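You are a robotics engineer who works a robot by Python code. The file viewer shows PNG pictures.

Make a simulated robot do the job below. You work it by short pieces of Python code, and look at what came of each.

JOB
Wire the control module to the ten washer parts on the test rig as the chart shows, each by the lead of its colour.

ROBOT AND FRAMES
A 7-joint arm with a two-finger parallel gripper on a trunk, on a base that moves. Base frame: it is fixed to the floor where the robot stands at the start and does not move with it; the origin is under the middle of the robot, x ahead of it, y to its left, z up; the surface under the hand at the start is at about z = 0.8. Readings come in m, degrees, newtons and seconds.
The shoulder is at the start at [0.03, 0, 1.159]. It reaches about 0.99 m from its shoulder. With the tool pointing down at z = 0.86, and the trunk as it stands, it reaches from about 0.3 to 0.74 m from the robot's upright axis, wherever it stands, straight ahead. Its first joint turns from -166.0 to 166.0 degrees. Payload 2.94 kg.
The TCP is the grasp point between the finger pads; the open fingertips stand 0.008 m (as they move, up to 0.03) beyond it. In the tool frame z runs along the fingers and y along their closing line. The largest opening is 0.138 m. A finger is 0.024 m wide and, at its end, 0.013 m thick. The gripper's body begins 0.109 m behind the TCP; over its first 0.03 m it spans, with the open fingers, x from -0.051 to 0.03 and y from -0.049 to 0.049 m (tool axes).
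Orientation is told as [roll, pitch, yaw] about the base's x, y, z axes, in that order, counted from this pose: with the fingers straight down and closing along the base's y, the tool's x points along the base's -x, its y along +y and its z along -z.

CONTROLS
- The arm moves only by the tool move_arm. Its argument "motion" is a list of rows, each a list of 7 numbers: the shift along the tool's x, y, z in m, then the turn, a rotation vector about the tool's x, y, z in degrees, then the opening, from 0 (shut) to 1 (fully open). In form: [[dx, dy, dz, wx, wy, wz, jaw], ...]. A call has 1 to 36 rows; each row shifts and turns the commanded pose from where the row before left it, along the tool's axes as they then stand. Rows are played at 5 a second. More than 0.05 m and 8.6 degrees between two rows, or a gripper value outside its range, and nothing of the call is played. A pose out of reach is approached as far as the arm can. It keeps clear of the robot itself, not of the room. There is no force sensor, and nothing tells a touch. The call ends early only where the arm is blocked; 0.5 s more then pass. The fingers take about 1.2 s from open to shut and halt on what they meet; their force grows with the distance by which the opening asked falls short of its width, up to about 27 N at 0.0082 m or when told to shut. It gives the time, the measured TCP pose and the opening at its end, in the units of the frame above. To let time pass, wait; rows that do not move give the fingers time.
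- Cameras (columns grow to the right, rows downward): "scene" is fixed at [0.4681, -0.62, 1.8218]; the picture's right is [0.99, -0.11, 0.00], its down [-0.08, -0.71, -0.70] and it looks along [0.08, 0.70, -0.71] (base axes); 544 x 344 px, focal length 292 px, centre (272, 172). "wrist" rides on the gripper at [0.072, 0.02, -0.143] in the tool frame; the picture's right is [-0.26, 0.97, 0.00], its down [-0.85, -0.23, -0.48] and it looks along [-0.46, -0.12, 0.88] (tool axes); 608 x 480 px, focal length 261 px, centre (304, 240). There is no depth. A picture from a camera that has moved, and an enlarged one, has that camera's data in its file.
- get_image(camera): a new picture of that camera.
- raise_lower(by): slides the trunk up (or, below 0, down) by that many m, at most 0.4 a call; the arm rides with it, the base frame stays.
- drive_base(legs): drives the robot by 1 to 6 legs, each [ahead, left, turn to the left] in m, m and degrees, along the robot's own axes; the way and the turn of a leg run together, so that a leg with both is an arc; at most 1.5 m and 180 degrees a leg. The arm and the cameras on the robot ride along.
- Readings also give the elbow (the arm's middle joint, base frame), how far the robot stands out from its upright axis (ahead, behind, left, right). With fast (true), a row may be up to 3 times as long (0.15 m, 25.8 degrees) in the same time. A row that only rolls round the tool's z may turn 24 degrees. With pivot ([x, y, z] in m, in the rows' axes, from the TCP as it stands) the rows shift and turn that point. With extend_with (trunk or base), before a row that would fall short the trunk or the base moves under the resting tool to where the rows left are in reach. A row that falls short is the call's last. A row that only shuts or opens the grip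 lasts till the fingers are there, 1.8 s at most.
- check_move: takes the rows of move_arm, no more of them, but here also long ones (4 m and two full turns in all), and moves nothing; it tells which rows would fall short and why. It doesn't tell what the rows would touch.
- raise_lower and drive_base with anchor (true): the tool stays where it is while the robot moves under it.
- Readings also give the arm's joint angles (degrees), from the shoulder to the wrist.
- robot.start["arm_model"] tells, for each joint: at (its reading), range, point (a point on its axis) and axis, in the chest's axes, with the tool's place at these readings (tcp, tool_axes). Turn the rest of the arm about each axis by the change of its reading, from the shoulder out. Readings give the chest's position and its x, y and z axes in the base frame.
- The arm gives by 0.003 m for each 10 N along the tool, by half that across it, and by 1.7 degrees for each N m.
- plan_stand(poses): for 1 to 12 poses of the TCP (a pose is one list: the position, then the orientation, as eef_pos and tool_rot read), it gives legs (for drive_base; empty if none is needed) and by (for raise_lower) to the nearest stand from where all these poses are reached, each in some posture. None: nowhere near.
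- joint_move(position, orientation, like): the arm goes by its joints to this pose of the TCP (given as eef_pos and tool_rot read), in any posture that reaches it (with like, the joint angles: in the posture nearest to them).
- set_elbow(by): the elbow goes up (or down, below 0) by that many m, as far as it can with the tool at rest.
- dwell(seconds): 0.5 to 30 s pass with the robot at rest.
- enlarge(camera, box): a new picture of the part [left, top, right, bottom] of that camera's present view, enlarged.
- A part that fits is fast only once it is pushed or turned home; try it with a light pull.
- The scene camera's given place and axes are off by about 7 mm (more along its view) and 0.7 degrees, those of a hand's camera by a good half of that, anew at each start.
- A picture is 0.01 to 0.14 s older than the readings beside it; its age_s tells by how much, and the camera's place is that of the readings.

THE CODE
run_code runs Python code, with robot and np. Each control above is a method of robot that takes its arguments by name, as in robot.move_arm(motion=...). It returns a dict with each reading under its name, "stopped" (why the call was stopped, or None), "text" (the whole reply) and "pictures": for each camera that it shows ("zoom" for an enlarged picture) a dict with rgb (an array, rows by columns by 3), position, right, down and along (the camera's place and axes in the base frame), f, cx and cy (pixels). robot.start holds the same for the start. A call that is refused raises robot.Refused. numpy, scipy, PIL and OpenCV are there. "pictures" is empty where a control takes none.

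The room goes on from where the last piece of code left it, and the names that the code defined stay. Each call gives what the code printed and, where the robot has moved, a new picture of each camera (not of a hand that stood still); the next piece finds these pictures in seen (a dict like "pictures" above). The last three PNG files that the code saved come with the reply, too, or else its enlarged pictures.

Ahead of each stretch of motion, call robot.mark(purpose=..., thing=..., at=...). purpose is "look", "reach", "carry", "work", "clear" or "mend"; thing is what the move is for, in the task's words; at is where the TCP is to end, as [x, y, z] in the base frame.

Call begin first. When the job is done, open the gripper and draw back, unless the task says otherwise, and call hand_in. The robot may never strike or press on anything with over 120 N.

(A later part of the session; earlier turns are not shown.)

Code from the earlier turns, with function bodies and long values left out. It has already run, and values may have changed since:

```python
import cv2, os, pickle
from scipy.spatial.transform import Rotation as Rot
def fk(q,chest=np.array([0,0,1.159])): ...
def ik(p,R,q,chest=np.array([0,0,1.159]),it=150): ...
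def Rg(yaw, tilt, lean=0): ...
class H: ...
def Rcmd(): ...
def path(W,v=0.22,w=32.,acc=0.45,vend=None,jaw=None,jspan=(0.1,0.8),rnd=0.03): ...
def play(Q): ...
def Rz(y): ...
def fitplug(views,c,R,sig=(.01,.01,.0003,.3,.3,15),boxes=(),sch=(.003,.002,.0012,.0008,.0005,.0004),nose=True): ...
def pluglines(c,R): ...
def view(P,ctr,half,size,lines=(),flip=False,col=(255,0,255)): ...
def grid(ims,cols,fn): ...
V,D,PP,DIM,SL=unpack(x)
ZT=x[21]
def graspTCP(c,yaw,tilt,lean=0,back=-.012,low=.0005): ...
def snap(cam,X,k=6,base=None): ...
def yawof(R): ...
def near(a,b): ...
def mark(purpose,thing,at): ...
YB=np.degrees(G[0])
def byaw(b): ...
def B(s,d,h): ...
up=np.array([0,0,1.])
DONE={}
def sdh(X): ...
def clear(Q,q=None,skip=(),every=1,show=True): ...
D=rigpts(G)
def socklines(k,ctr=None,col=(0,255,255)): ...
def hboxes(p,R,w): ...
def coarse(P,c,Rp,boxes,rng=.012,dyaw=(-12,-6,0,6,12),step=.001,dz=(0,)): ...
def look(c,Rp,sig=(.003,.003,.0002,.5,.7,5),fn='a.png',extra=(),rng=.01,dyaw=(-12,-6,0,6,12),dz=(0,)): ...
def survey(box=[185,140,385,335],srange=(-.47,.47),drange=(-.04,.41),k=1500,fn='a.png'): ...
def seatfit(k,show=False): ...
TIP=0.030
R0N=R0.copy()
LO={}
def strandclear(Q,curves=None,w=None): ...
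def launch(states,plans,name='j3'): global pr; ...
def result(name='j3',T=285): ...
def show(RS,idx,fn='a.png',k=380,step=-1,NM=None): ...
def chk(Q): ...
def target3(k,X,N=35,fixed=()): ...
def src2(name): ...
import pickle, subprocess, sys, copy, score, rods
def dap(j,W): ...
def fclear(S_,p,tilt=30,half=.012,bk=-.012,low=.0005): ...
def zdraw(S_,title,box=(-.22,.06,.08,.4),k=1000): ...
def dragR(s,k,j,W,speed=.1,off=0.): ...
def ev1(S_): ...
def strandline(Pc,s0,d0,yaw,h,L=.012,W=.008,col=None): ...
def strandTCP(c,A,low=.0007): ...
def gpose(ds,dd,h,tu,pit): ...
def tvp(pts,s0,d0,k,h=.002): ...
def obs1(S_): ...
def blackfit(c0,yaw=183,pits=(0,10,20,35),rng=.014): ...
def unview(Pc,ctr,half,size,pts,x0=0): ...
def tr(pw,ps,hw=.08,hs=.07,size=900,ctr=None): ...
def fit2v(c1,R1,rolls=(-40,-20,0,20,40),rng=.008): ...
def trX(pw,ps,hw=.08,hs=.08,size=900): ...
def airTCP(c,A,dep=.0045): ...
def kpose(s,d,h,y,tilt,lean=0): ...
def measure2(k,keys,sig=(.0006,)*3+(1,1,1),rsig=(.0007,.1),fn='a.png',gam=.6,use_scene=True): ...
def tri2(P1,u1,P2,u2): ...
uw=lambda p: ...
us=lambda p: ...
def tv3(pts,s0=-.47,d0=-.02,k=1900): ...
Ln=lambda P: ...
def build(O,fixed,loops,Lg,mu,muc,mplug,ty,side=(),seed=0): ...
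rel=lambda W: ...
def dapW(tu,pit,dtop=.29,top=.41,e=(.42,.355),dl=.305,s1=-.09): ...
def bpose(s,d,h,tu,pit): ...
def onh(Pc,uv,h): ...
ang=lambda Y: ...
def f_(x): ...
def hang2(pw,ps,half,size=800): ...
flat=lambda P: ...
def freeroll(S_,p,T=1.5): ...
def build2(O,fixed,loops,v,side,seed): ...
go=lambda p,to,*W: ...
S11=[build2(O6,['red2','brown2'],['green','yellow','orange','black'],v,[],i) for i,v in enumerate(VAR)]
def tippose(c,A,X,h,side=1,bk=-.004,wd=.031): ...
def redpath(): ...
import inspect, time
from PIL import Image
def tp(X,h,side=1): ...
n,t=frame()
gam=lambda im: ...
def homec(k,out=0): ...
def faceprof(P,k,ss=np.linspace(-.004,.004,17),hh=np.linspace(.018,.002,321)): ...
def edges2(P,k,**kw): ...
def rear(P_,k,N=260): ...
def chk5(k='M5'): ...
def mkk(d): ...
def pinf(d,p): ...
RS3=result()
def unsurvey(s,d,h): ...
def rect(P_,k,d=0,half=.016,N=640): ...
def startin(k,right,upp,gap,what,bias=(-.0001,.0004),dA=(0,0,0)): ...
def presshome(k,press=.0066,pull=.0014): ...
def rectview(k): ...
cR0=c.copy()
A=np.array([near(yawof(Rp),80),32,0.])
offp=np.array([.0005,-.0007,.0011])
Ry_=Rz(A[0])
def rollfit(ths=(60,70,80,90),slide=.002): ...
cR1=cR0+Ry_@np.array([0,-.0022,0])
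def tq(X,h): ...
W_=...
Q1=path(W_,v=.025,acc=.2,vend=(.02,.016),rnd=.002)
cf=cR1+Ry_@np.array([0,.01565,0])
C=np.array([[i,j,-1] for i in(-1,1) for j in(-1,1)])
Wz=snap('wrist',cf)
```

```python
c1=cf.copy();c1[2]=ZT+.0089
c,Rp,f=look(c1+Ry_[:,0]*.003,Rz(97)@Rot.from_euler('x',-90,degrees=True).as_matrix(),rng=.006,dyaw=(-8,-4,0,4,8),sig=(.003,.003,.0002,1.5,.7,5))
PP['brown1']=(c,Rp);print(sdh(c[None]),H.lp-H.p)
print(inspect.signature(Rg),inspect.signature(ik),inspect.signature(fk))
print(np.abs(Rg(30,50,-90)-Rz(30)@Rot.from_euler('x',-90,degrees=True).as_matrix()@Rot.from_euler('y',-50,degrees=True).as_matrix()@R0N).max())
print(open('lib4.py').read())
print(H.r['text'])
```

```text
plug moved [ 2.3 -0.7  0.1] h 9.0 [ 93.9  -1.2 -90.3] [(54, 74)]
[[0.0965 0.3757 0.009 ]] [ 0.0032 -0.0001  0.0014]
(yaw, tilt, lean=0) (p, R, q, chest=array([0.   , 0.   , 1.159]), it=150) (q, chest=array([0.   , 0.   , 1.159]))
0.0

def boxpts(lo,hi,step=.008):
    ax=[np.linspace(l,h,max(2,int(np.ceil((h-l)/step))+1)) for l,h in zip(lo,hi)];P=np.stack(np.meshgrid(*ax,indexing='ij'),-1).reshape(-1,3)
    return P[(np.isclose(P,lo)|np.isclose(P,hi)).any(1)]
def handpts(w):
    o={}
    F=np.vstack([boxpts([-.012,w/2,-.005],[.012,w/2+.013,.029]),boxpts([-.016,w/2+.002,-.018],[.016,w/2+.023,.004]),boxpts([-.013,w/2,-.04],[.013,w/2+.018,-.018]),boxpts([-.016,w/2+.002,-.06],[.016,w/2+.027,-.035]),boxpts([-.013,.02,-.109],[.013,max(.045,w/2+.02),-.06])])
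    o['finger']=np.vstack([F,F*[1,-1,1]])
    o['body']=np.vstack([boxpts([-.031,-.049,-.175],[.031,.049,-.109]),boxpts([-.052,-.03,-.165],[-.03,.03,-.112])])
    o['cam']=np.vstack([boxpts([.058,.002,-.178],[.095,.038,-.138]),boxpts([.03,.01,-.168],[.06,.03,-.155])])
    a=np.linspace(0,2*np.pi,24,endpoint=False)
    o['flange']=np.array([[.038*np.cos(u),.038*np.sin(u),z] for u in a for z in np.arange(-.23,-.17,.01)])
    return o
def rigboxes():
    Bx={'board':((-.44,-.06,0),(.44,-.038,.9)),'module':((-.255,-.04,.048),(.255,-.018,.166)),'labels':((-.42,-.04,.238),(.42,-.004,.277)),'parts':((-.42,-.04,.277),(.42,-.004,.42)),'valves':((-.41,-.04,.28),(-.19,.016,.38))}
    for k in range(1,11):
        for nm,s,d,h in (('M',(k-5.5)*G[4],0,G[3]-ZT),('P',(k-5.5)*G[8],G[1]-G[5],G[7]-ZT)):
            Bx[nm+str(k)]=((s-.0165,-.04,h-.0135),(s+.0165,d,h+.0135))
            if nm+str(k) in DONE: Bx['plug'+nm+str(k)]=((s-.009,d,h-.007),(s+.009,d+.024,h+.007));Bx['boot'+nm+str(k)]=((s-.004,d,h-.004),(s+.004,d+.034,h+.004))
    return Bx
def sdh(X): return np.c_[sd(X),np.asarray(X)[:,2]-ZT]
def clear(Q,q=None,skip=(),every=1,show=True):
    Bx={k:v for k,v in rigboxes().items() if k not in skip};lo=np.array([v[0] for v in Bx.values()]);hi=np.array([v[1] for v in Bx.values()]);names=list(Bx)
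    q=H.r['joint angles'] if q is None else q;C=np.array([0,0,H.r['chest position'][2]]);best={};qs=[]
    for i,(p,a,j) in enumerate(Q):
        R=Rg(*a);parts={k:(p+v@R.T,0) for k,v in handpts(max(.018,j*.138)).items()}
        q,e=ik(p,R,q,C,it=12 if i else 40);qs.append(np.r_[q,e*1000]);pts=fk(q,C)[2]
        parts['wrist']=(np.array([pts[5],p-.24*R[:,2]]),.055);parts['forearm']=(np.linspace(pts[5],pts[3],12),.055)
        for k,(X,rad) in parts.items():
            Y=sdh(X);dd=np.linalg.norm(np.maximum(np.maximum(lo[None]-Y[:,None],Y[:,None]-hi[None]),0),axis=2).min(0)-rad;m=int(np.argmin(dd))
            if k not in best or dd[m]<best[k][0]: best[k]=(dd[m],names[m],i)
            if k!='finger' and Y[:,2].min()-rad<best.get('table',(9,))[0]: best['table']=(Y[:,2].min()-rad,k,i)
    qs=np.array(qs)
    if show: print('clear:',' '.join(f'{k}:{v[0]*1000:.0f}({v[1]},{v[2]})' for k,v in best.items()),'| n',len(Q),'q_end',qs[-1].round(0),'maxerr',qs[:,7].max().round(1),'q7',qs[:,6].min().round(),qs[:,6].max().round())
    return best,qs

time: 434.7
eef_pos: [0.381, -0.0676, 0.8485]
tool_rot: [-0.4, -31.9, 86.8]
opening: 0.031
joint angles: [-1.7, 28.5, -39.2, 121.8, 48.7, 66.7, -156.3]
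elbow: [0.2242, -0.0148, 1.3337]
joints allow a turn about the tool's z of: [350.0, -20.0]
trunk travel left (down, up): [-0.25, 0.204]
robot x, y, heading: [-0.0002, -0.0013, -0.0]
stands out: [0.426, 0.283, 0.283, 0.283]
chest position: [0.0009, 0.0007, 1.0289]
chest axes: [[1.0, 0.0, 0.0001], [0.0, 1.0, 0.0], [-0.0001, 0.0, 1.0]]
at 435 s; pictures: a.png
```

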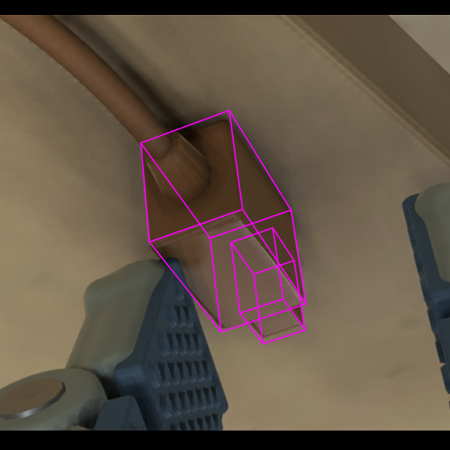

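```python
yB_=yawof(Rp);offp=np.array([.002,0,.0014]);LOWS=-(DIM[1]-DIM[2])/2+.0000;BACKS=-.007
def sideplan(T,sg,V,v=.17,w=38):
    A0=np.array([yB_,T,0.]);g=graspTCP(c,*A0,low=LOWS,back=BACKS)
    hc=Rg(*A0).T@(c-g)
    def pose(X,yaw,lean):
        a=np.array([yaw,T,lean]);return (X-Rg(*a)@hc-offp,a)
    W=[pose(B(s,d,h),near(byaw(by),50),sg*ln) for s,d,h,by,ln in V]
    for gap in (.035,.009): W.append(pose(D['P5']-n*(gap+DIM[3]+DIM[0]/2),YB,sg*90))
    sv=(H.p.copy(),H.a.copy(),H.jaw);H.p,H.a,H.jaw=g-offp,A0,0.
    Q=path(W,v=v,w=w,vend=(.012,.04),rnd=[.03]+[.07]*(len(V)-1)+[.02])
    H.p,H.a,H.jaw=sv
    return g-offp,A0,hc,Q
V_=[(.085,.372,.05,161,0),(-.06,.33,.13,128,35),(-.06,.17,.232,95,85)]
for T in (45,50,56):
  for sg in (-1,1):
    g,A0,hc,Q=sideplan(T,sg,V_)
    Q0=path([(g,A0)],v=.1,w=30)
    print('T',T,'side',sg);best,qs=clear(Q0+Q,skip=('P5',));print('   ',strandclear(Q));print('   q grasp',qs[len(Q0)-1].round(0))
    print('   ',chk(Q0+Q)[:300])
```

```text
T 45 side -1
clear: finger:36(labels,25) body:65(bootP3,25) table:59(cam,3) cam:150(bootP4,25) flange:118(bootP3,25) wrist:133(bootP3,25) forearm:157(bootP2,25) | n 26 q_end [  85.  -80.   98.  108.  130.  -15. -136.    0.] maxerr 275.4 q7 -172.0 -117.0
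    {'yellow': '26(body,21)', 'blue': '49(body,21)', 'green': '39(finger,18)', 'white': '83(wrist,21)', 'pink': '209(body,0)', 'orange': '116(finger,21)', 'black': '183(finger,20)', 'brown': '15(finger,0)', 'red': '20(body,21)', 'purple': '72(finger,0)'}
   q grasp [  40.   37.    6.  110.   33.   68. -151.    0.]
    would fall short: row 10, 11, 12, 13, 14, 15, 16, 17, 18, 19, 20, 21, 22, 23 (row 10: joint 4, 7 at its end (1 is at the shoulder); short by 0.006 m and 2.0 deg
T 45 side 1
clear: finger:36(labels,25) body:66(bootP7,25) table:59(cam,3) cam:150(bootP6,25) flange:118(bootP7,25) wrist:133(bootP7,25) forearm:158(bootP8,25) | n 26 q_end [ 12.  42.   4. 100. 100.  79. -52.   0.] maxerr 0.0 q7 -151.0 -52.0
    {'yellow': '76(finger,21)', 'blue': '119(finger,21)', 'green': '1(finger,20)', 'white': '192(finger,21)', 'pink': '153(body,21)', 'orange': '87(body,21)', 'black': '100(body,21)', 'brown': '15(finger,0)', 'red': '88(finger,21)', 'purple': '17(body,21)'}
   q grasp [  40.   37.    6.  110.   33.   68. -151.    0.]
    every row is in reach
T 50 side -1
clear: finger:38(labels,26) body:79(bootP3,26) table:43(cam,4) cam:158(bootP4,26) flange:133(bootP3,26) wrist:149(bootP3,26) forearm:175(bootP3,26) | n 27 q_end [  84.  -84.   93.  113.  108.   -5. -110.   12.] maxerr 287.3 q7 -172.0 -110.0
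    {'yellow': '35(body,21)', 'blue': '57(body,21)', 'green': '38(finger,18)', 'white': '97(body,21)', 'pink': '205(body,0)', 'orange': '116(finger,21)', 'black': '183(finger,20)', 'brown': '13(finger,0)', 'red': '30(body,21)', 'purple': '74(finger,0)'}
   q grasp [  43.   40.    7.  108.   33.   72. -152.    0.]
    would fall short: row 11, 12, 13, 14, 15, 16, 17, 18, 19, 20, 21, 22, 23, 24, 25 (row 11: joint 4, 7 at its end (1 is at the shoulder); short by 0.005 m and 1.0
T 50 side 1
clear: finger:38(labels,26) body:80(bootP7,26) table:43(cam,4) cam:158(bootP6,26) flange:133(bootP7,26) wrist:149(bootP7,26) forearm:174(bootP7,26) | n 27 q_end [ 11.  39.   3. 105. 106.  77. -56.   0.] maxerr 0.0 q7 -152.0 -56.0
    {'yellow': '76(finger,21)', 'blue': '119(finger,21)', 'green': '2(finger,21)', 'white': '192(finger,21)', 'pink': '165(body,21)', 'orange': '93(finger,21)', 'black': '107(body,21)', 'brown': '13(finger,0)', 'red': '88(finger,21)', 'purple': '28(body,21)'}
   q grasp [  43.   40.    7.  108.   33.   72. -152.    0.]
    every row is in reach
T 56 side -1
clear: finger:40(labels,27) body:94(bootP4,27) table:24(cam,5) cam:168(bootP4,27) flange:151(bootP3,27) wrist:167(bootP3,27) forearm:200(bootP3,27) | n 28 q_end [  84.  -84.   86.  119.  149.   12. -144.   77.] maxerr 277.6 q7 -172.0 -144.0
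    {'yellow': '46(body,21)', 'blue': '65(body,21)', 'green': '37(finger,18)', 'white': '113(body,21)', 'pink': '199(body,0)', 'orange': '116(finger,21)', 'black': '182(finger,20)', 'brown': '11(finger,0)', 'red': '42(body,21)', 'purple': '76(finger,0)'}
   q grasp [  46.   45.    8.  104.   34.   77. -153.    0.]
    would fall short: row 13, 14, 15, 16, 17, 18, 19, 20, 21, 22, 23, 24, 25, 26 (row 13: joint 4, 7 at its end (1 is at the shoulder); short by 0.024 m and 6.0 deg
T 56 side 1
clear: finger:40(labels,27) body:93(bootP6,27) table:24(cam,5) cam:168(bootP6,27) flange:152(bootP7,27) wrist:167(bootP7,27) forearm:193(bootP7,27) | n 28 q_end [  9.  36.   3. 112. 113.  74. -61.   0.] maxerr 0.0 q7 -153.0 -61.0
    {'yellow': '76(finger,21)', 'blue': '119(finger,21)', 'green': '1(finger,21)', 'white': '192(finger,21)', 'pink': '181(body,21)', 'orange': '97(finger,21)', 'black': '118(body,21)', 'brown': '11(finger,0)', 'red': '89(finger,21)', 'purple': '44(body,21)'}
   q grasp [  46.   45.    8.  104.   34.   77. -153.    0.]
    every row is in reach
at 435 s; pictures: scene, wrist
```

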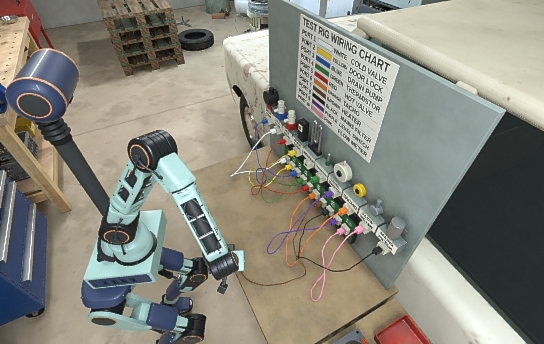

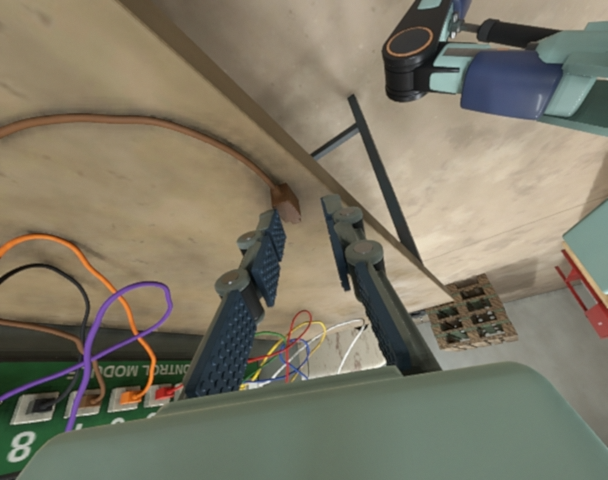

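```python
LOWS=-(DIM[1]-DIM[2])/2+.0004;BACKS=-.0083;offp=np.array([.003,-.0001,.0014])
g,A0,hcS,Q=sideplan(48,1,V_)
Ry_=Rz(yB_)
# straight way for the fingertips, centring first
def cornerpose(x,y,h,a):
    X=c+Ry_@np.array([x,y,0]);X[2]=ZT+h;return (X-Rg(*a)@np.array([.012,0,TIP])-offp,a)
cn=H.p+offp+Rcmd()@np.array([.012,0,TIP]);print('now',(Ry_.T@(cn-c)*1e3).round(1),(cn[2]-ZT)*1e3)
Q0=path([cornerpose(-.0083,.001,.012,np.array([91,39,0.])),cornerpose(-.0083,0,.005,A0),(g,A0)],v=.06,w=18,acc=.2,vend=(.005,.02),rnd=.004)
for q in Q0:
    cn=q[0]+offp+Rg(*q[1])@np.array([.012,0,TIP]);print((Ry_.T@(cn-c)*1e3).round(1)[:2],round((cn[2]-ZT)*1e3,1),q[1].round(1))
clear(Q0);print(chk(Q0))
```

```text
now [-4.4 11.1  5.9] 14.899999999999913
[-4.9  9.7] 14.5 [87.6 32.9  0. ]
[-6.3  6.1] 13.4 [89.  35.4  0. ]
[-7.9  2.1] 12.3 [90.6 38.2  0. ]
[-8.3  0.7] 10.2 [91.7 41.3  0. ]
[-8.3  0.3] 7.8 [92.7 44.3  0. ]
[-8.3  0.1] 5.8 [93.6 46.9  0. ]
[-8.3  0. ] 3.2 [93.9 47.9  0. ]
[-8.3  0. ] 0.5 [93.9 48.   0. ]
clear: finger:315(bootM8,3) body:322(bootP8,2) table:50(cam,7) cam:397(bootM10,6) flange:346(bootP8,2) wrist:340(bootP9,4) forearm:346(bootP9,3) | n 8 q_end [  43.   39.    7.  109.   32.   70. -151.    0.] maxerr 0.0 q7 -151.0 -145.0
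every row is in reach
at 435 s; pictures: scene, wrist
```

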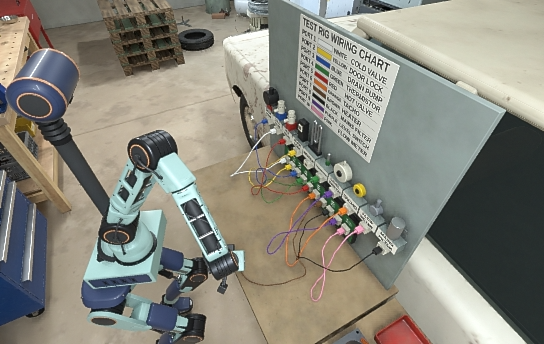

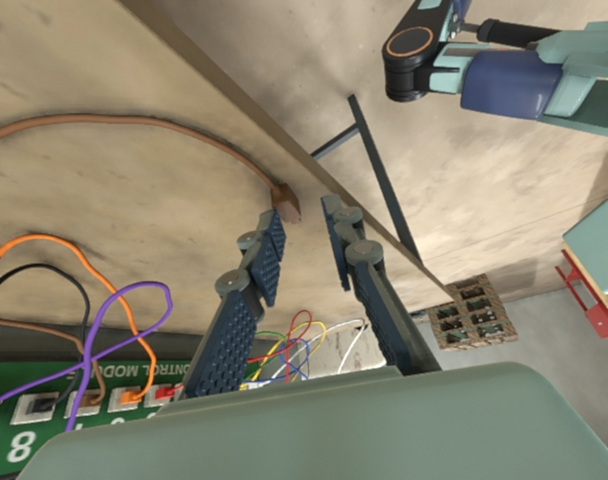

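```python
Q0=path([cornerpose(-.006,.005,.0158,np.array([89,35,0.])),cornerpose(-.0083,.0005,.011,np.array([92,42,0.])),cornerpose(-.0083,0,.005,A0),(g,A0)],v=.06,w=18,acc=.2,vend=(.005,.02),rnd=.004)
mark('reach','brown lead, free plug',g)
play(Q0+[Q0[-1],(Q0[-1][0],Q0[-1][1],0.)])
Wz=snap('wrist',c);p,R=Wz['tool'];bx=hboxes(p,R,H.r['opening'])
c1=p+R@hcS;rs=[]
for dx in (0,.0015,-.0015):
    c2,R2,inl=fitplug([Wz],c1+Ry_[:,0]*dx,Ry_@Rot.from_euler('x',-90,degrees=True).as_matrix(),sig=(.001,.001,.0004,1.5,.7,.7),boxes=bx,sch=(.0015,.001,.0008,.0005,.0004))
    rs.append((inl[0][0],c2,R2));print(inl,(R.T@(c2-p)*1e3).round(1),'plan',(hcS*1e3).round(1),Rot.from_matrix(Rz(A0[0]).T@R2).as_euler('ZYX',degrees=True).round(1))
_,c2,R2=max(rs,key=lambda r:r[0])
grid([view(Wz,c2,.022,600,pluglines(c2,R2)),gam(view(Wz,c2,.022,600))],2,'a.png')
```

```text
t 437.4 pos [ 0.3918 -0.0799  0.8299] ang [93.9 48.   0. ] off mm [-0.2  1.2  1.4] deg [ 0.1  -0.06 -0.19] open 0.014 q [11.5, 43.5, -32.2, 108.7, 51.5, 84.7, -167.6] chest 1.0291 
[(22, 67)] [ 0.3 -0.1 30.4] plan [ 0.1 -0.  30.5] [  0.   -0.4 -89.2]
[(31, 67)] [-1.  -0.1 31.6] plan [ 0.1 -0.  30.5] [  0.1   0.6 -89.8]
[(23, 66)] [ 0.7  0.  29.6] plan [ 0.1 -0.  30.5] [ -0.   -0.3 -89.7]
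at 437 s; pictures: scene, wrist, a.png
```

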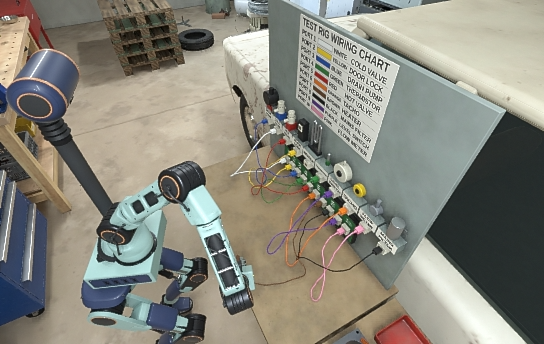

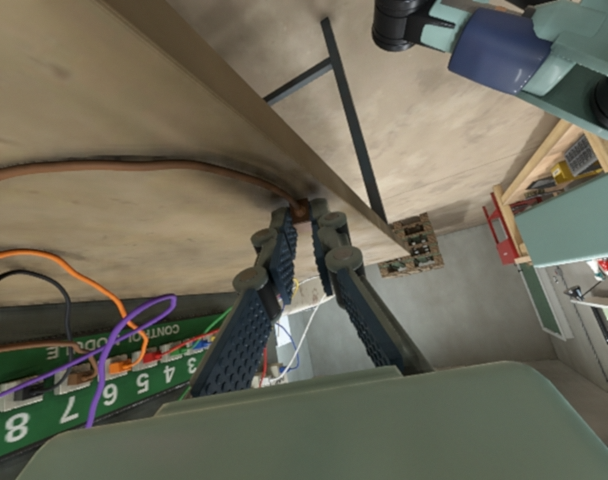

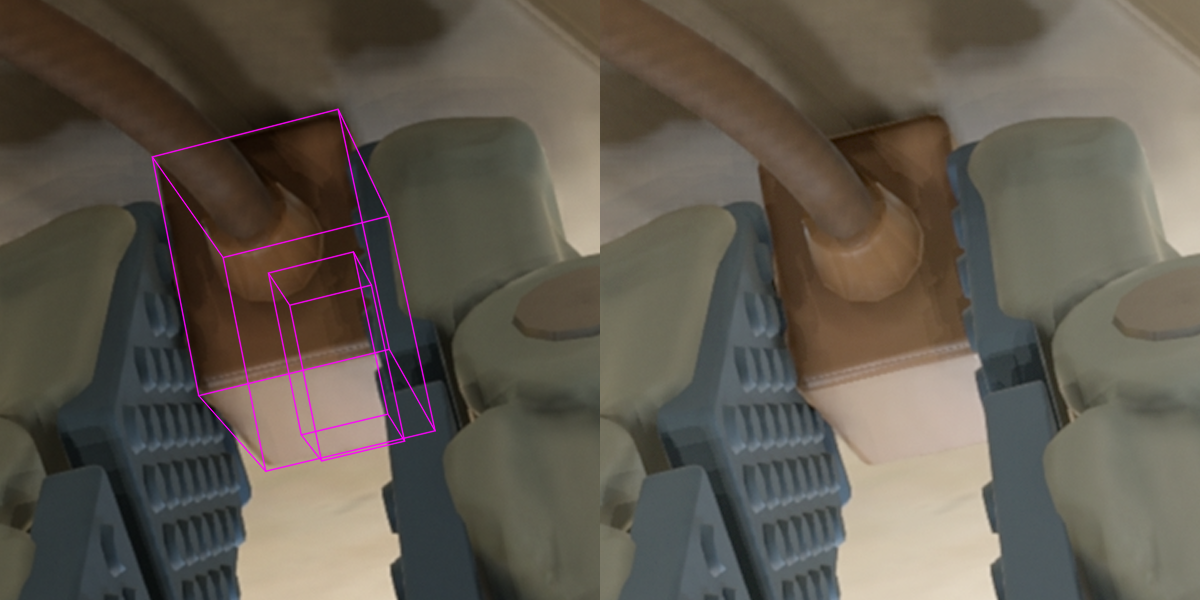

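```python
hcS=np.array([-.0004,-.0001,.031])
def sidecarry(V,T=48,sg=1,v=.17,w=36,off=np.array([.001,-.0005,.002])):
    def pose(X,yaw,lean):
        a=np.array([yaw,T,lean]);return (X-Rg(*a)@hcS-off,a)
    W=[pose(B(s,d,h),near(byaw(by),50),sg*ln) for s,d,h,by,ln in V]
    for gap in (.035,.009): W.append(pose(D['P5']-n*(gap+DIM[3]+DIM[0]/2),YB,sg*90))
    return path(W,v=v,w=w,vend=(.012,.04),rnd=[.025]+[.07]*(len(V)-1)+[.02])
VA=[(.08,.368,.045,158,2),(-.07,.33,.11,130,32),(-.065,.17,.235,95,85)]
Q=sidecarry(VA);clear(Q,skip=('P5',));print(strandclear(Q));print(chk(Q))
for q in Q: print(sdh((q[0]+Rg(*q[1])@hcS)[None]).round(3),q[1].round(0))
sts=[RS3[0][j][1][2] for j in range(4)]
launch([mkk(d) for d in sts] if not isinstance(S11[0],dict) else sts,[[('brown1','P',[(s,d,h,by,0,0) for s,d,h,by,ln in VA])]])
RS4=result()
print([(round(float(RS4[0][j][0][0]),2),round(float(RS4[0][j][0][1]),2)) for j in range(4)])
show(RS4,[0],fn='a.png')
```

```text
clear: finger:38(labels,21) body:75(bootP7,21) table:58(cam,0) cam:156(bootP6,21) flange:128(bootP7,21) wrist:143(bootP7,21) forearm:169(bootP7,21) | n 22 q_end [ 12.  40.   3. 103. 103.  78. -55.   0.] maxerr 0.0 q7 -152.0 -55.0
{'yellow': '76(finger,21)', 'blue': '119(finger,21)', 'green': '2(finger,20)', 'white': '192(finger,21)', 'pink': '160(body,21)', 'orange': '92(finger,21)', 'black': '104(body,21)', 'brown': '14(finger,0)', 'red': '88(finger,21)', 'purple': '24(body,21)'}
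every row is in reach
[[0.091 0.376 0.016]] [93. 48.  0.]
[[0.079 0.37  0.038]] [89. 48.  2.]
[[0.054 0.363 0.054]] [84. 48.  7.]
[[0.028 0.356 0.065]] [80. 48. 12.]
[[0.002 0.35  0.076]] [75. 48. 18.]
[[-0.025  0.343  0.087]] [70. 48. 23.]
[[-0.048  0.335  0.099]] [65. 48. 28.]
[[-0.063  0.324  0.112]] [61. 48. 34.]
[[-0.07   0.309  0.125]] [56. 48. 39.]
[[-0.071  0.292  0.138]] [52. 48. 45.]
[[-0.071  0.274  0.152]] [48. 48. 51.]
[[-0.071  0.256  0.166]] [45. 48. 57.]
[[-0.07   0.238  0.18 ]] [41. 48. 63.]
[[-0.069  0.22   0.195]] [37. 48. 69.]
[[-0.068  0.201  0.209]] [33. 48. 75.]
[[-0.066  0.177  0.222]] [29. 48. 81.]
[[-0.06   0.144  0.228]] [25. 48. 86.]
[[-0.052  0.11   0.227]] [23. 48. 88.]
[[-0.045  0.077  0.223]] [22. 48. 89.]
[[-0.043  0.055  0.222]] [21. 48. 90.]
[[-0.043  0.047  0.222]] [21. 48. 90.]
[[-0.043  0.041  0.222]] [21. 48. 90.]

[(0.0, 0.07), (0.0, 0.06), (0.0, 0.07), (0.0, 0.07)]
at 437 s; pictures: scene, wrist, a.png
```

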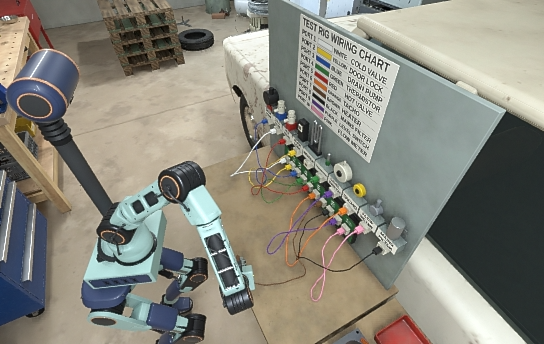

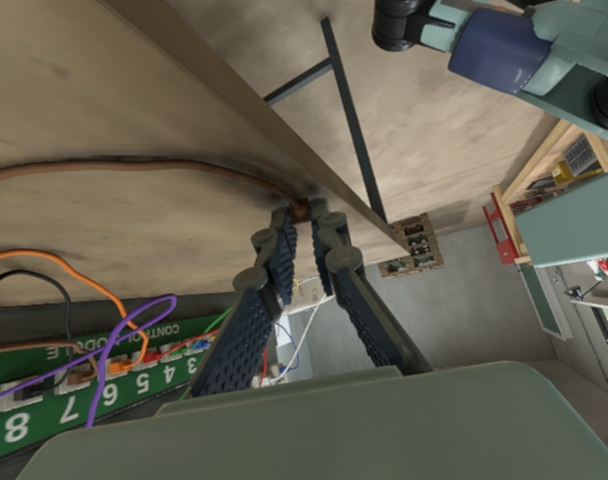

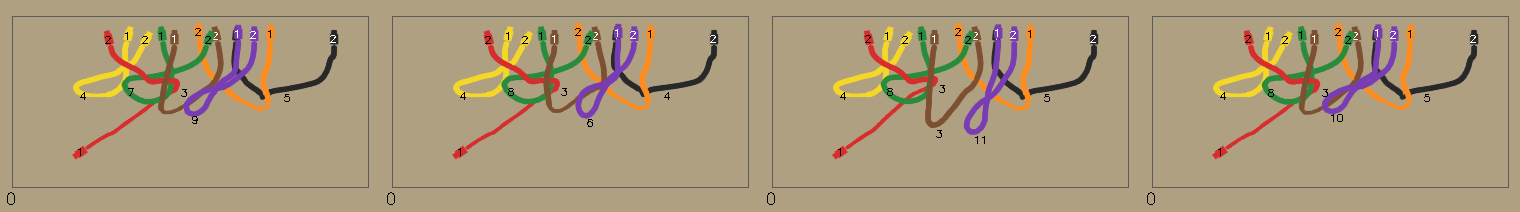

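```python
mark('carry','brown lead plug to the heater',Q[-1][0])
r=play(Q)
Wq,Sq=rectview('P5')
for P_ in (Wq,Sq): print((sdh(P_['position'][None])[0]-sdh(D['P5'][None])[0]).round(4))
p,R=Wq['tool'];c2=p+R@hcS;Rb=Rz(YB)
print('by readings: nose',((c2+n*(DIM[0]/2+DIM[3])-D['P5'])@np.array([t,up,-n]).T*1e3).round(1))
m_=(c2+D['P5'])/2
grid([gam(view(snap('wrist',m_),m_,.028,600,pluglines(c2,Rb)+socklines('P5'))),gam(view(Sq,m_,.03,600,pluglines(c2,Rb)+socklines('P5')))],2,'b.png')
```

```text
t 442.2 pos [0.6409 0.1662 1.0243] ang [21.2 48.  90. ] off mm [ 1.5 -0.3  2.3] deg [-0.18 -0.13 -0.22] open 0.014 q [-7.8, 41.9, -21.9, 103.0, 113.0, 90.0, -50.7] chest 1.0293 
[0.0623 0.2098 0.0215]
[0.6782 0.4972 0.7898]
by readings: nose [0.5 1.4 9.4]
at 442 s; pictures: scene, wrist, a.png, b.png
```

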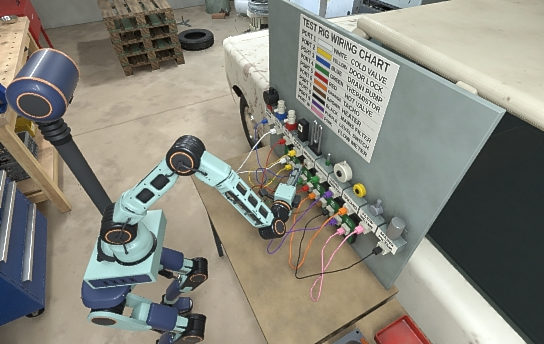

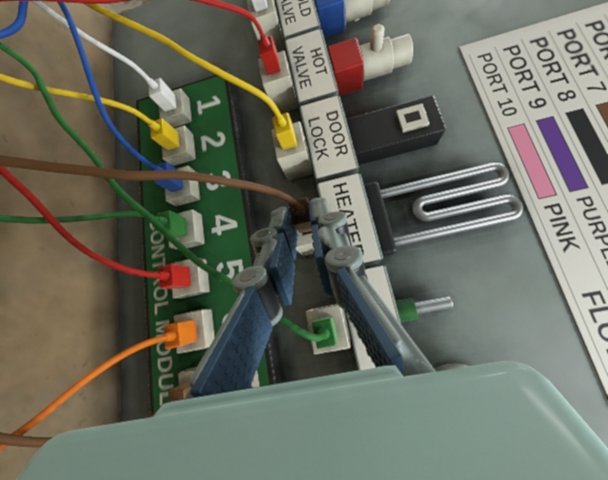

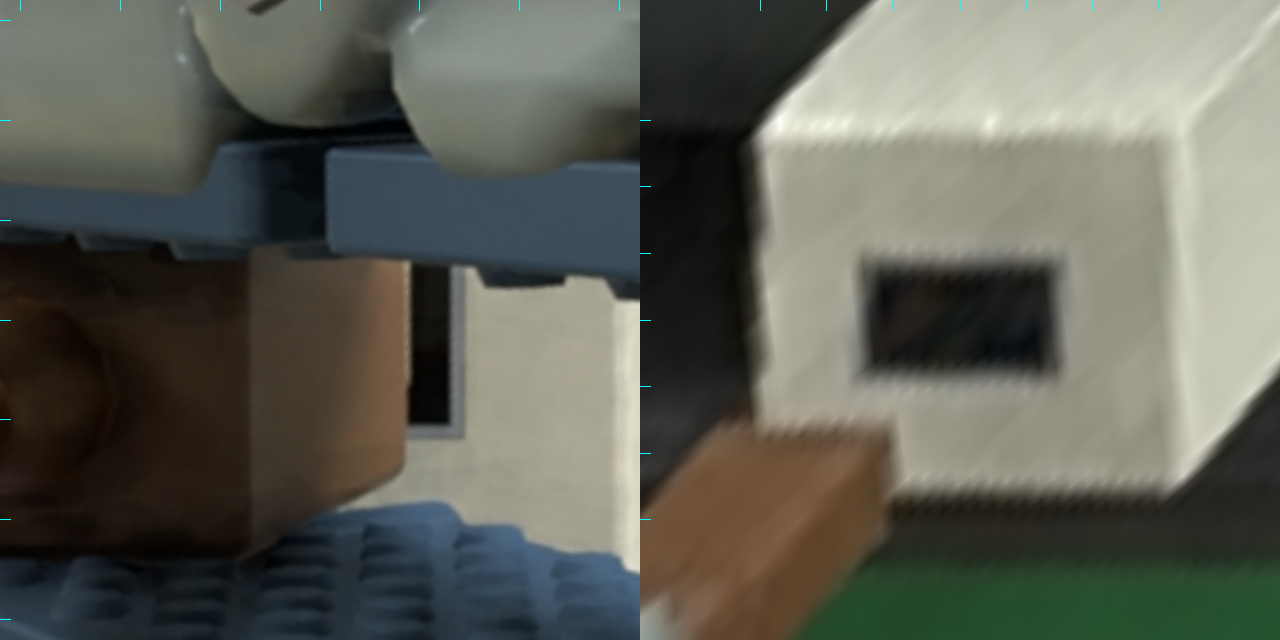

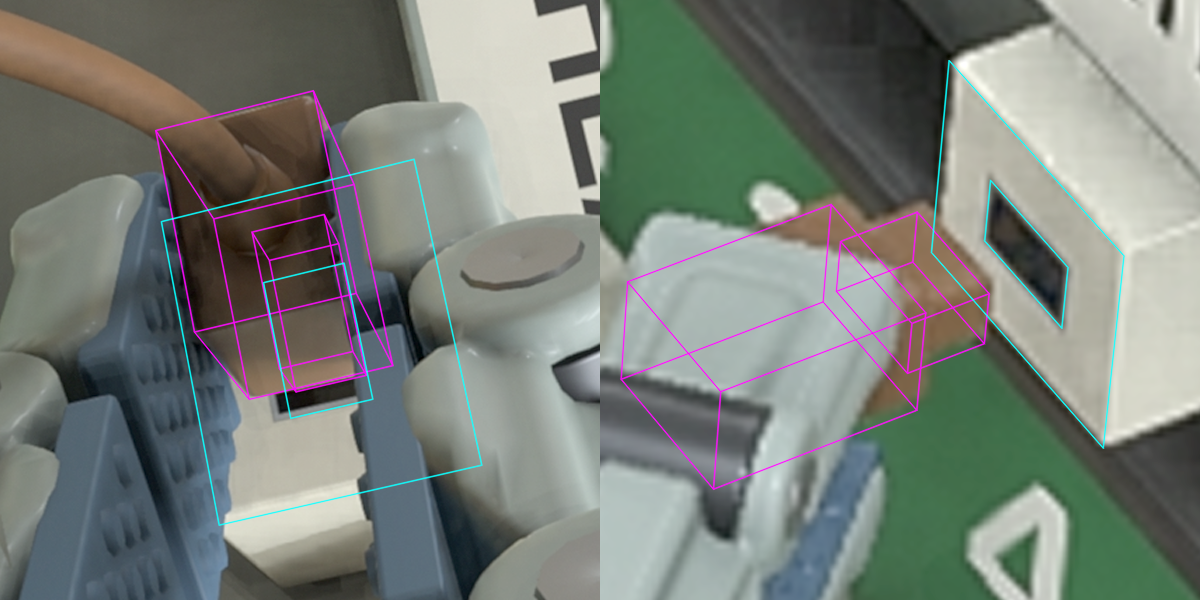

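```python
H.hc=hcS.copy();H.hR=Rcmd().T@Rz(YB)
startin('P5',.0012,.0023,.0088,'plug the brown lead into the heater',bias=(-.0002,0.))
Wq,Sq=rectview('P5')
```

```text
t 443.7 pos [0.6538 0.1727 1.022 ] ang [21.2 48.  90. ] off mm [-0.8 -2.   3.4] deg [-0.13 -0.27  0.08] open 0.014 q [-7.8, 43.3, -21.3, 100.4, 113.4, 89.3, -49.7] chest 1.0293
at 444 s; pictures: scene, wrist, a.png
```

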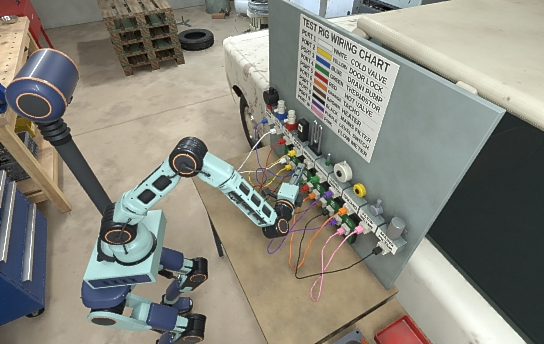

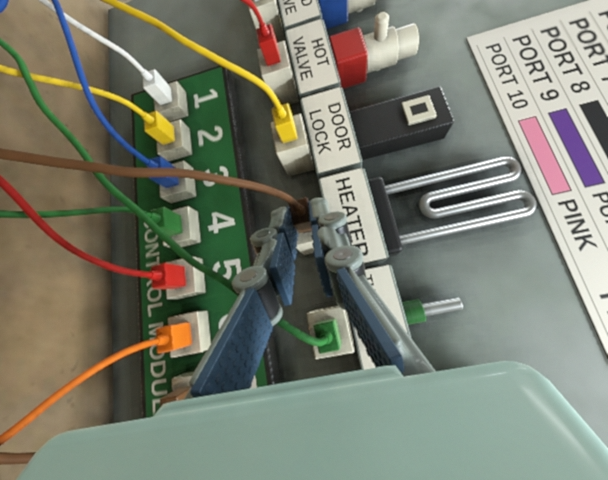

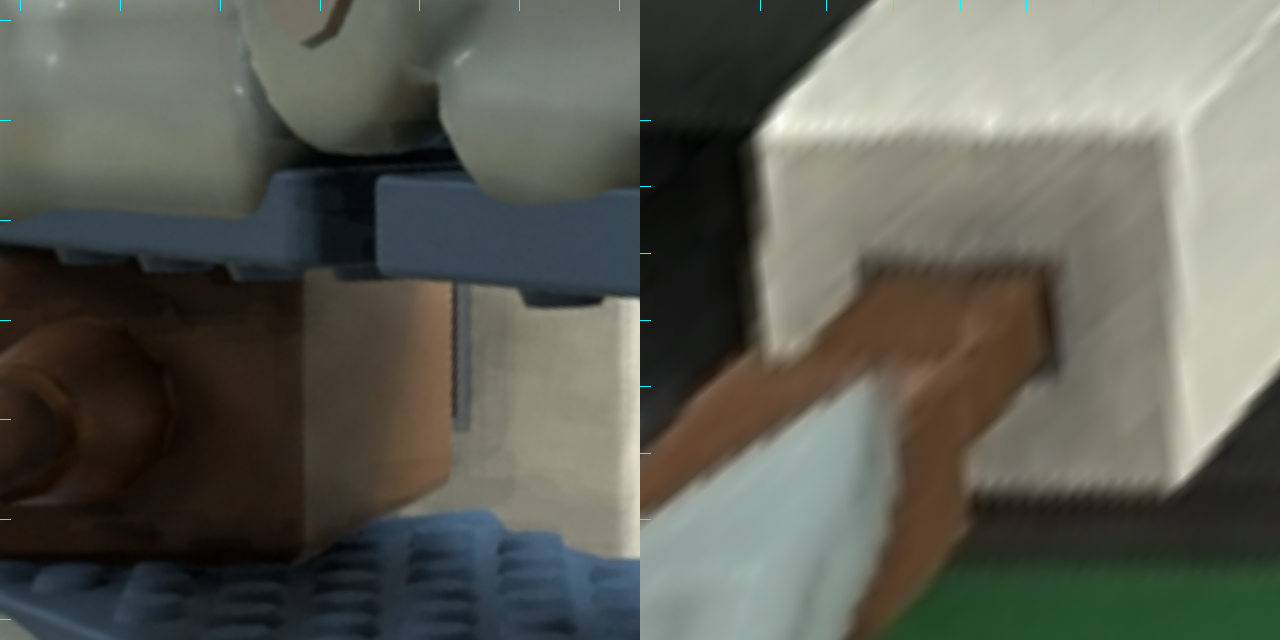

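```python
presshome('P5',press=.0076,pull=.0017)
Wq,Sq=rectview('P5')
a_,b_,el,v=edges2(Sq,'P5',ss=np.linspace(-.007,-.002,11));print('scene diff %.2f'%(a_-b_))
survey(fn='b.png')
```

```text
t 445.5 pos [0.6555 0.1734 1.022 ] ang [21.2 48.  90. ] off mm [ 3.2 -0.8  2.8] deg [-0.05 -0.31 -0.22] open 0.014 q [-7.8, 43.4, -20.9, 99.9, 113.8, 88.5, -49.6] chest 1.0293 
scene diff 7.45
at 446 s; pictures: scene, wrist, a.png, b.png
```

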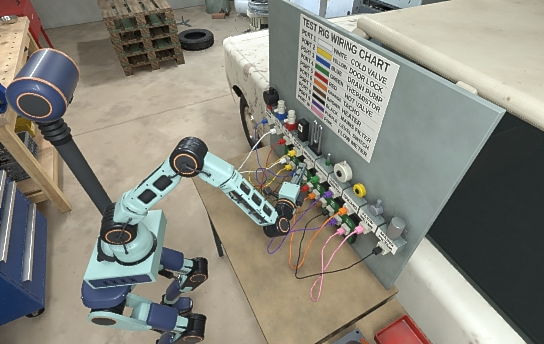

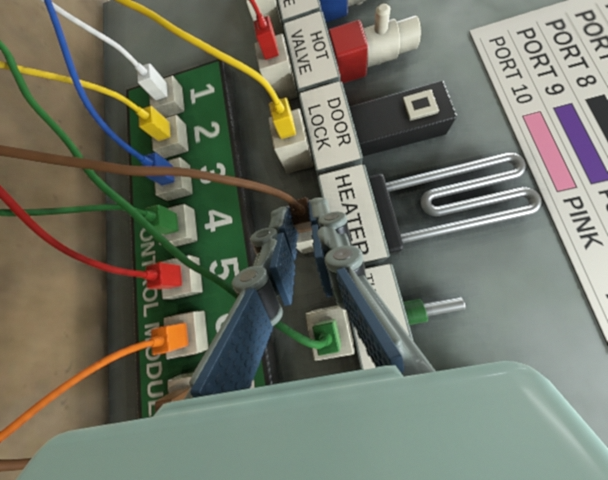

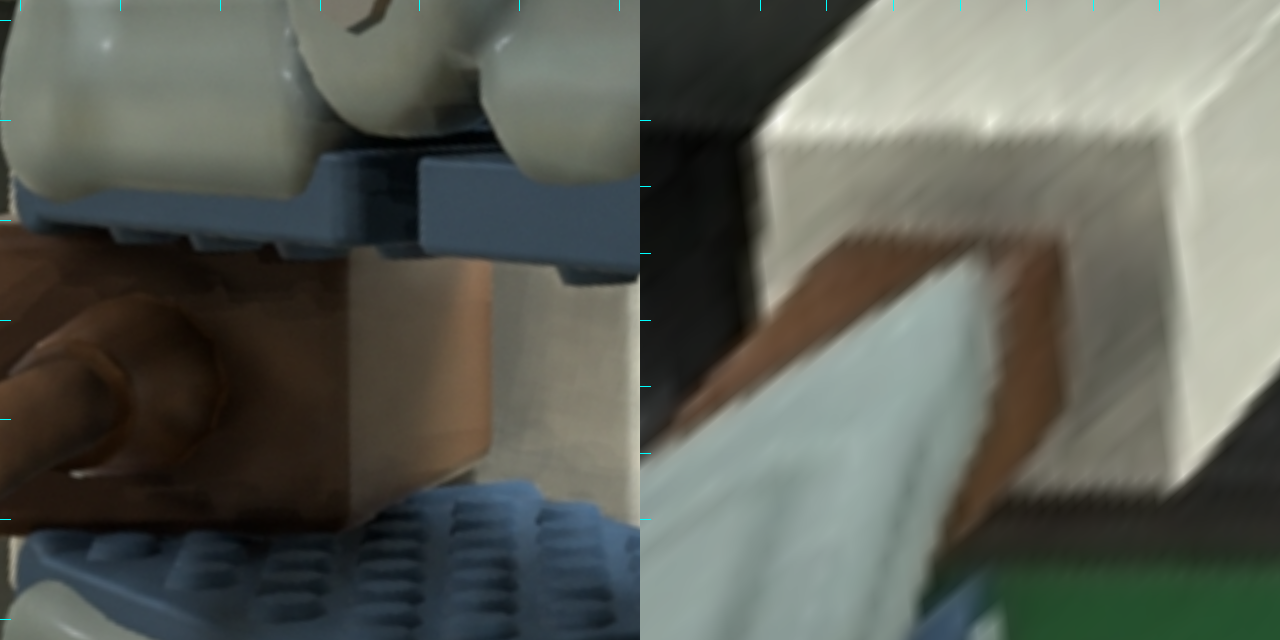

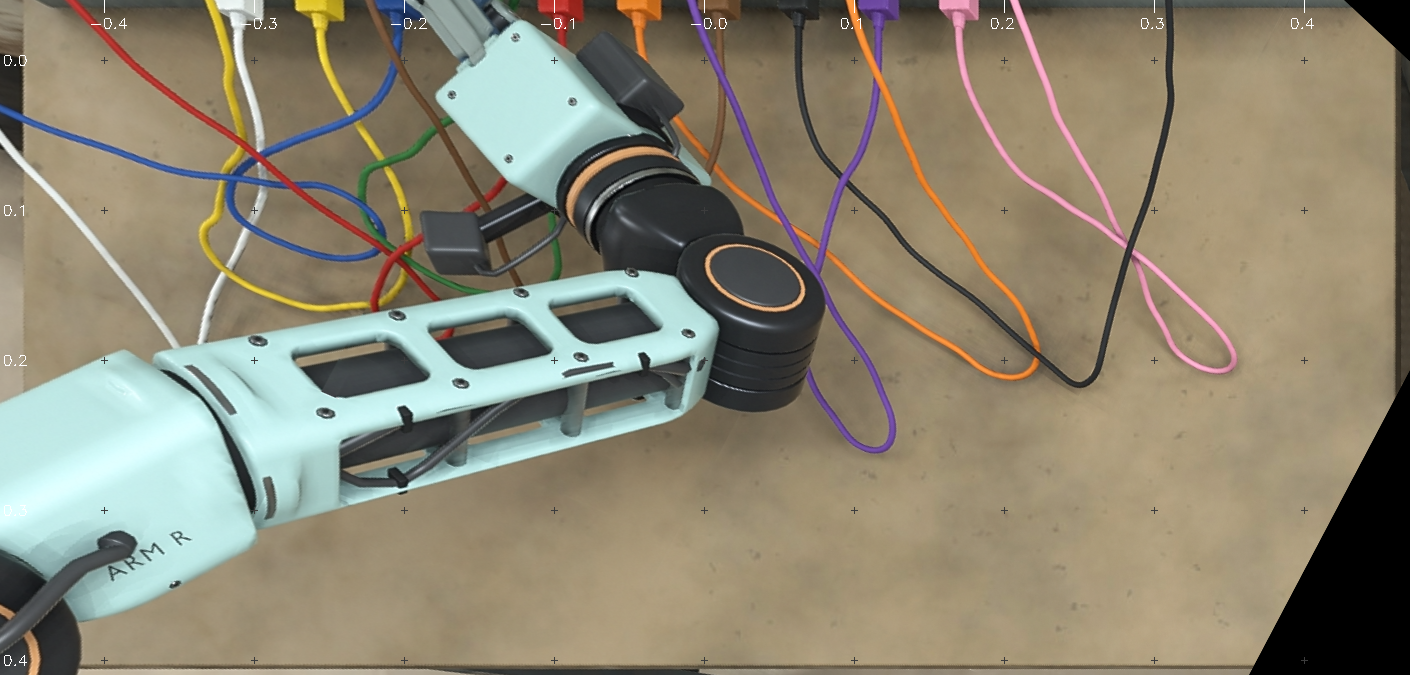

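```python
DONE['P5']='brown'
br_=[D['P5']-.035*n,B(-.047,.09,.2),B(-.05,.15,.15),B(-.05,.21,.1),B(-.02,.25,.06),B(.04,.2,.05),B(.07,.12,.085),D['M7']-.035*n]
LO['brown']=rods.rs(sdh(np.array(br_))*[1,-1,1],60)
sv_=(H.p.copy(),H.a.copy(),H.jaw)
H.p=H.p+.0015*n;H.jaw=.025/.138
zt=Rcmd()[:,2]
pe_=H.p+.07*t-.19*n+.125*up
Q=path([(H.p-.04*zt-.012*n,H.a),(H.p-.06*zt-.07*n+.05*up,H.a),(pe_,H.a)],v=.16,jaw=1.,jspan=(.5,.95),rnd=[.02,.05])
clear(Q,skip=('P5','plugP5'));print(strandclear(Q),len(Q))
for q in Q: print(sdh((q[0]+Rg(*q[1])@np.array([0,0,.03]))[None]).round(3),round(q[2]*138))
H.p,H.a,H.jaw=sv_
print(chk(Q))
```

```text
clear: finger:4(bootP5,0) body:64(bootP7,0) table:165(wrist,0) cam:145(bootP6,0) flange:118(bootP7,0) wrist:133(bootP7,0) forearm:159(bootP7,0) | n 10 q_end [ 32.  16.   2. 118.  88.  92. -44.   0.] maxerr 0.0 q7 -55.0 -44.0
{'yellow': '79(finger,0)', 'blue': '116(finger,0)', 'green': '1(finger,1)', 'white': '191(finger,0)', 'pink': '152(body,0)', 'orange': '85(finger,0)', 'black': '96(body,0)', 'brown': '8(finger,0)', 'red': '81(finger,0)', 'purple': '15(body,0)'} 10
[[-0.039  0.031  0.22 ]] 25
[[-0.026  0.051  0.22 ]] 25
[[-0.015  0.078  0.229]] 25
[[-0.01   0.103  0.246]] 25
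[[-0.005  0.127  0.263]] 25
[[0.002 0.149 0.282]] 50
[[0.009 0.171 0.302]] 75
[[0.017 0.192 0.323]] 100
[[0.024 0.208 0.339]] 125
[[0.026 0.214 0.345]] 138
every row is in reach
at 446 s; pictures: scene, wrist
```

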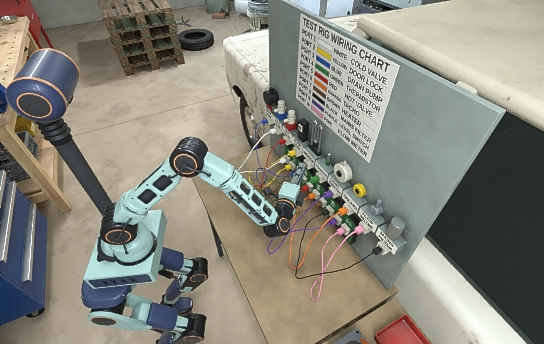

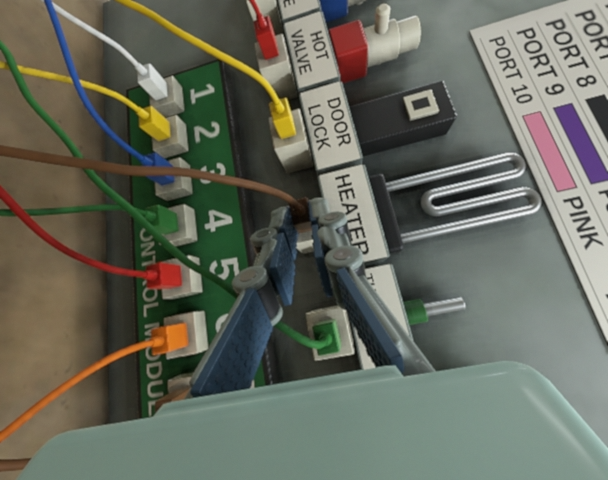

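```python
mark('clear','brown lead plug in the heater',pe_)
p_=H.p+.0015*n
play([(p_,H.a,.025/.138)]*2+Q)
strips=[]
for row in 'PM':
    for i in range(1,11):
        k=f'{row}{i}';P_=snap('scene',D[k]-.008*n);a_,b_,el,v=edges2(P_,k)
        print(k,'diff %.2f'%(a_-b_),end=' | ');seatfit(k)
        im=gam(view(P_,D[k]-.01*n,.026,300)).copy();cv2.putText(im,k,(4,22),0,.7,(255,255,255),2);strips.append(im)
grid(strips,5,'a.png')
z=robot.enlarge(camera='scene',box=[230,0,440,190])['pictures']['zoom']
Image.fromarray(z['rgb']).resize((1088,688),Image.LANCZOS).save('b.png')
z=robot.enlarge(camera='scene',box=[190,85,440,320])['pictures']['zoom']
Image.fromarray(z['rgb']).resize((1360,860),Image.LANCZOS).save('c.png')
```

```text
t 448.3 pos [0.5051 0.0399 1.147 ] ang [21.2 48.  90. ] off mm [ 0.7 -0.5  2.2] deg [-0.05 -0.09 -0.32] open 0.1382 q [1.6, 18.0, -32.4, 118.3, 93.0, 100.6, -43.9] chest 1.0288 
P1 diff 7.35 | P1 blue right -0.27 up 0.01 out -0.08 [(55, 59)]
P2 diff 7.35 | P2 white right 0.26 up 0.05 out 0.27 [(56, 59)]
P3 diff 7.55 | P3 red right -0.05 up 0.05 out 0.05 [(51, 57)]
P4 diff 7.30 | P4 yellow right 0.00 up 0.01 out 0.20 [(55, 58)]
P5 diff 7.55 | P5 brown right -0.19 up 0.05 out 0.03 [(54, 59)]
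P6 diff 7.35 | P6 green right 0.24 up 0.06 out -0.04 [(56, 60)]
P7 diff 7.60 | P7 purple right 0.17 up 0.04 out 0.08 [(52, 60)]
P8 diff 7.65 | P8 orange right 0.15 up 0.03 out 0.15 [(57, 63)]
P9 diff 7.50 | P9 pink right 0.24 up 0.03 out 0.13 [(56, 64)]
P10 diff 7.50 | P10 black right 0.22 up 0.05 out 0.03 [(62, 64)]
M1 diff 7.35 | M1 white right -0.13 up -0.01 out 0.35 [(54, 58)]
M2 diff 8.15 | M2 yellow right 0.22 up 0.04 out 0.52 [(58, 58)]
M3 diff 7.40 | M3 blue right -0.17 up 0.02 out -0.05 [(52, 59)]
M4 diff 7.55 | M4 green right 0.28 up 0.04 out -0.06 [(57, 60)]
M5 diff 8.85 | M5 red right 0.82 up 0.10 out 0.76 [(47, 60)]
M6 diff 7.50 | M6 orange right 0.14 up 0.00 out 0.05 [(59, 60)]
M7 diff 7.45 | M7 brown right 0.26 up 0.01 out 0.03 [(54, 61)]
M8 diff 7.50 | M8 black right -0.07 up -0.03 out -0.33 [(55, 62)]
M9 diff 7.45 | M9 purple right 0.09 up 0.04 out -0.06 [(56, 63)]
M10 diff 7.70 | M10 pink right 0.22 up -0.01 out 0.10 [(60, 63)]
at 448 s; pictures: scene, wrist, a.png, b.png, c.png
```

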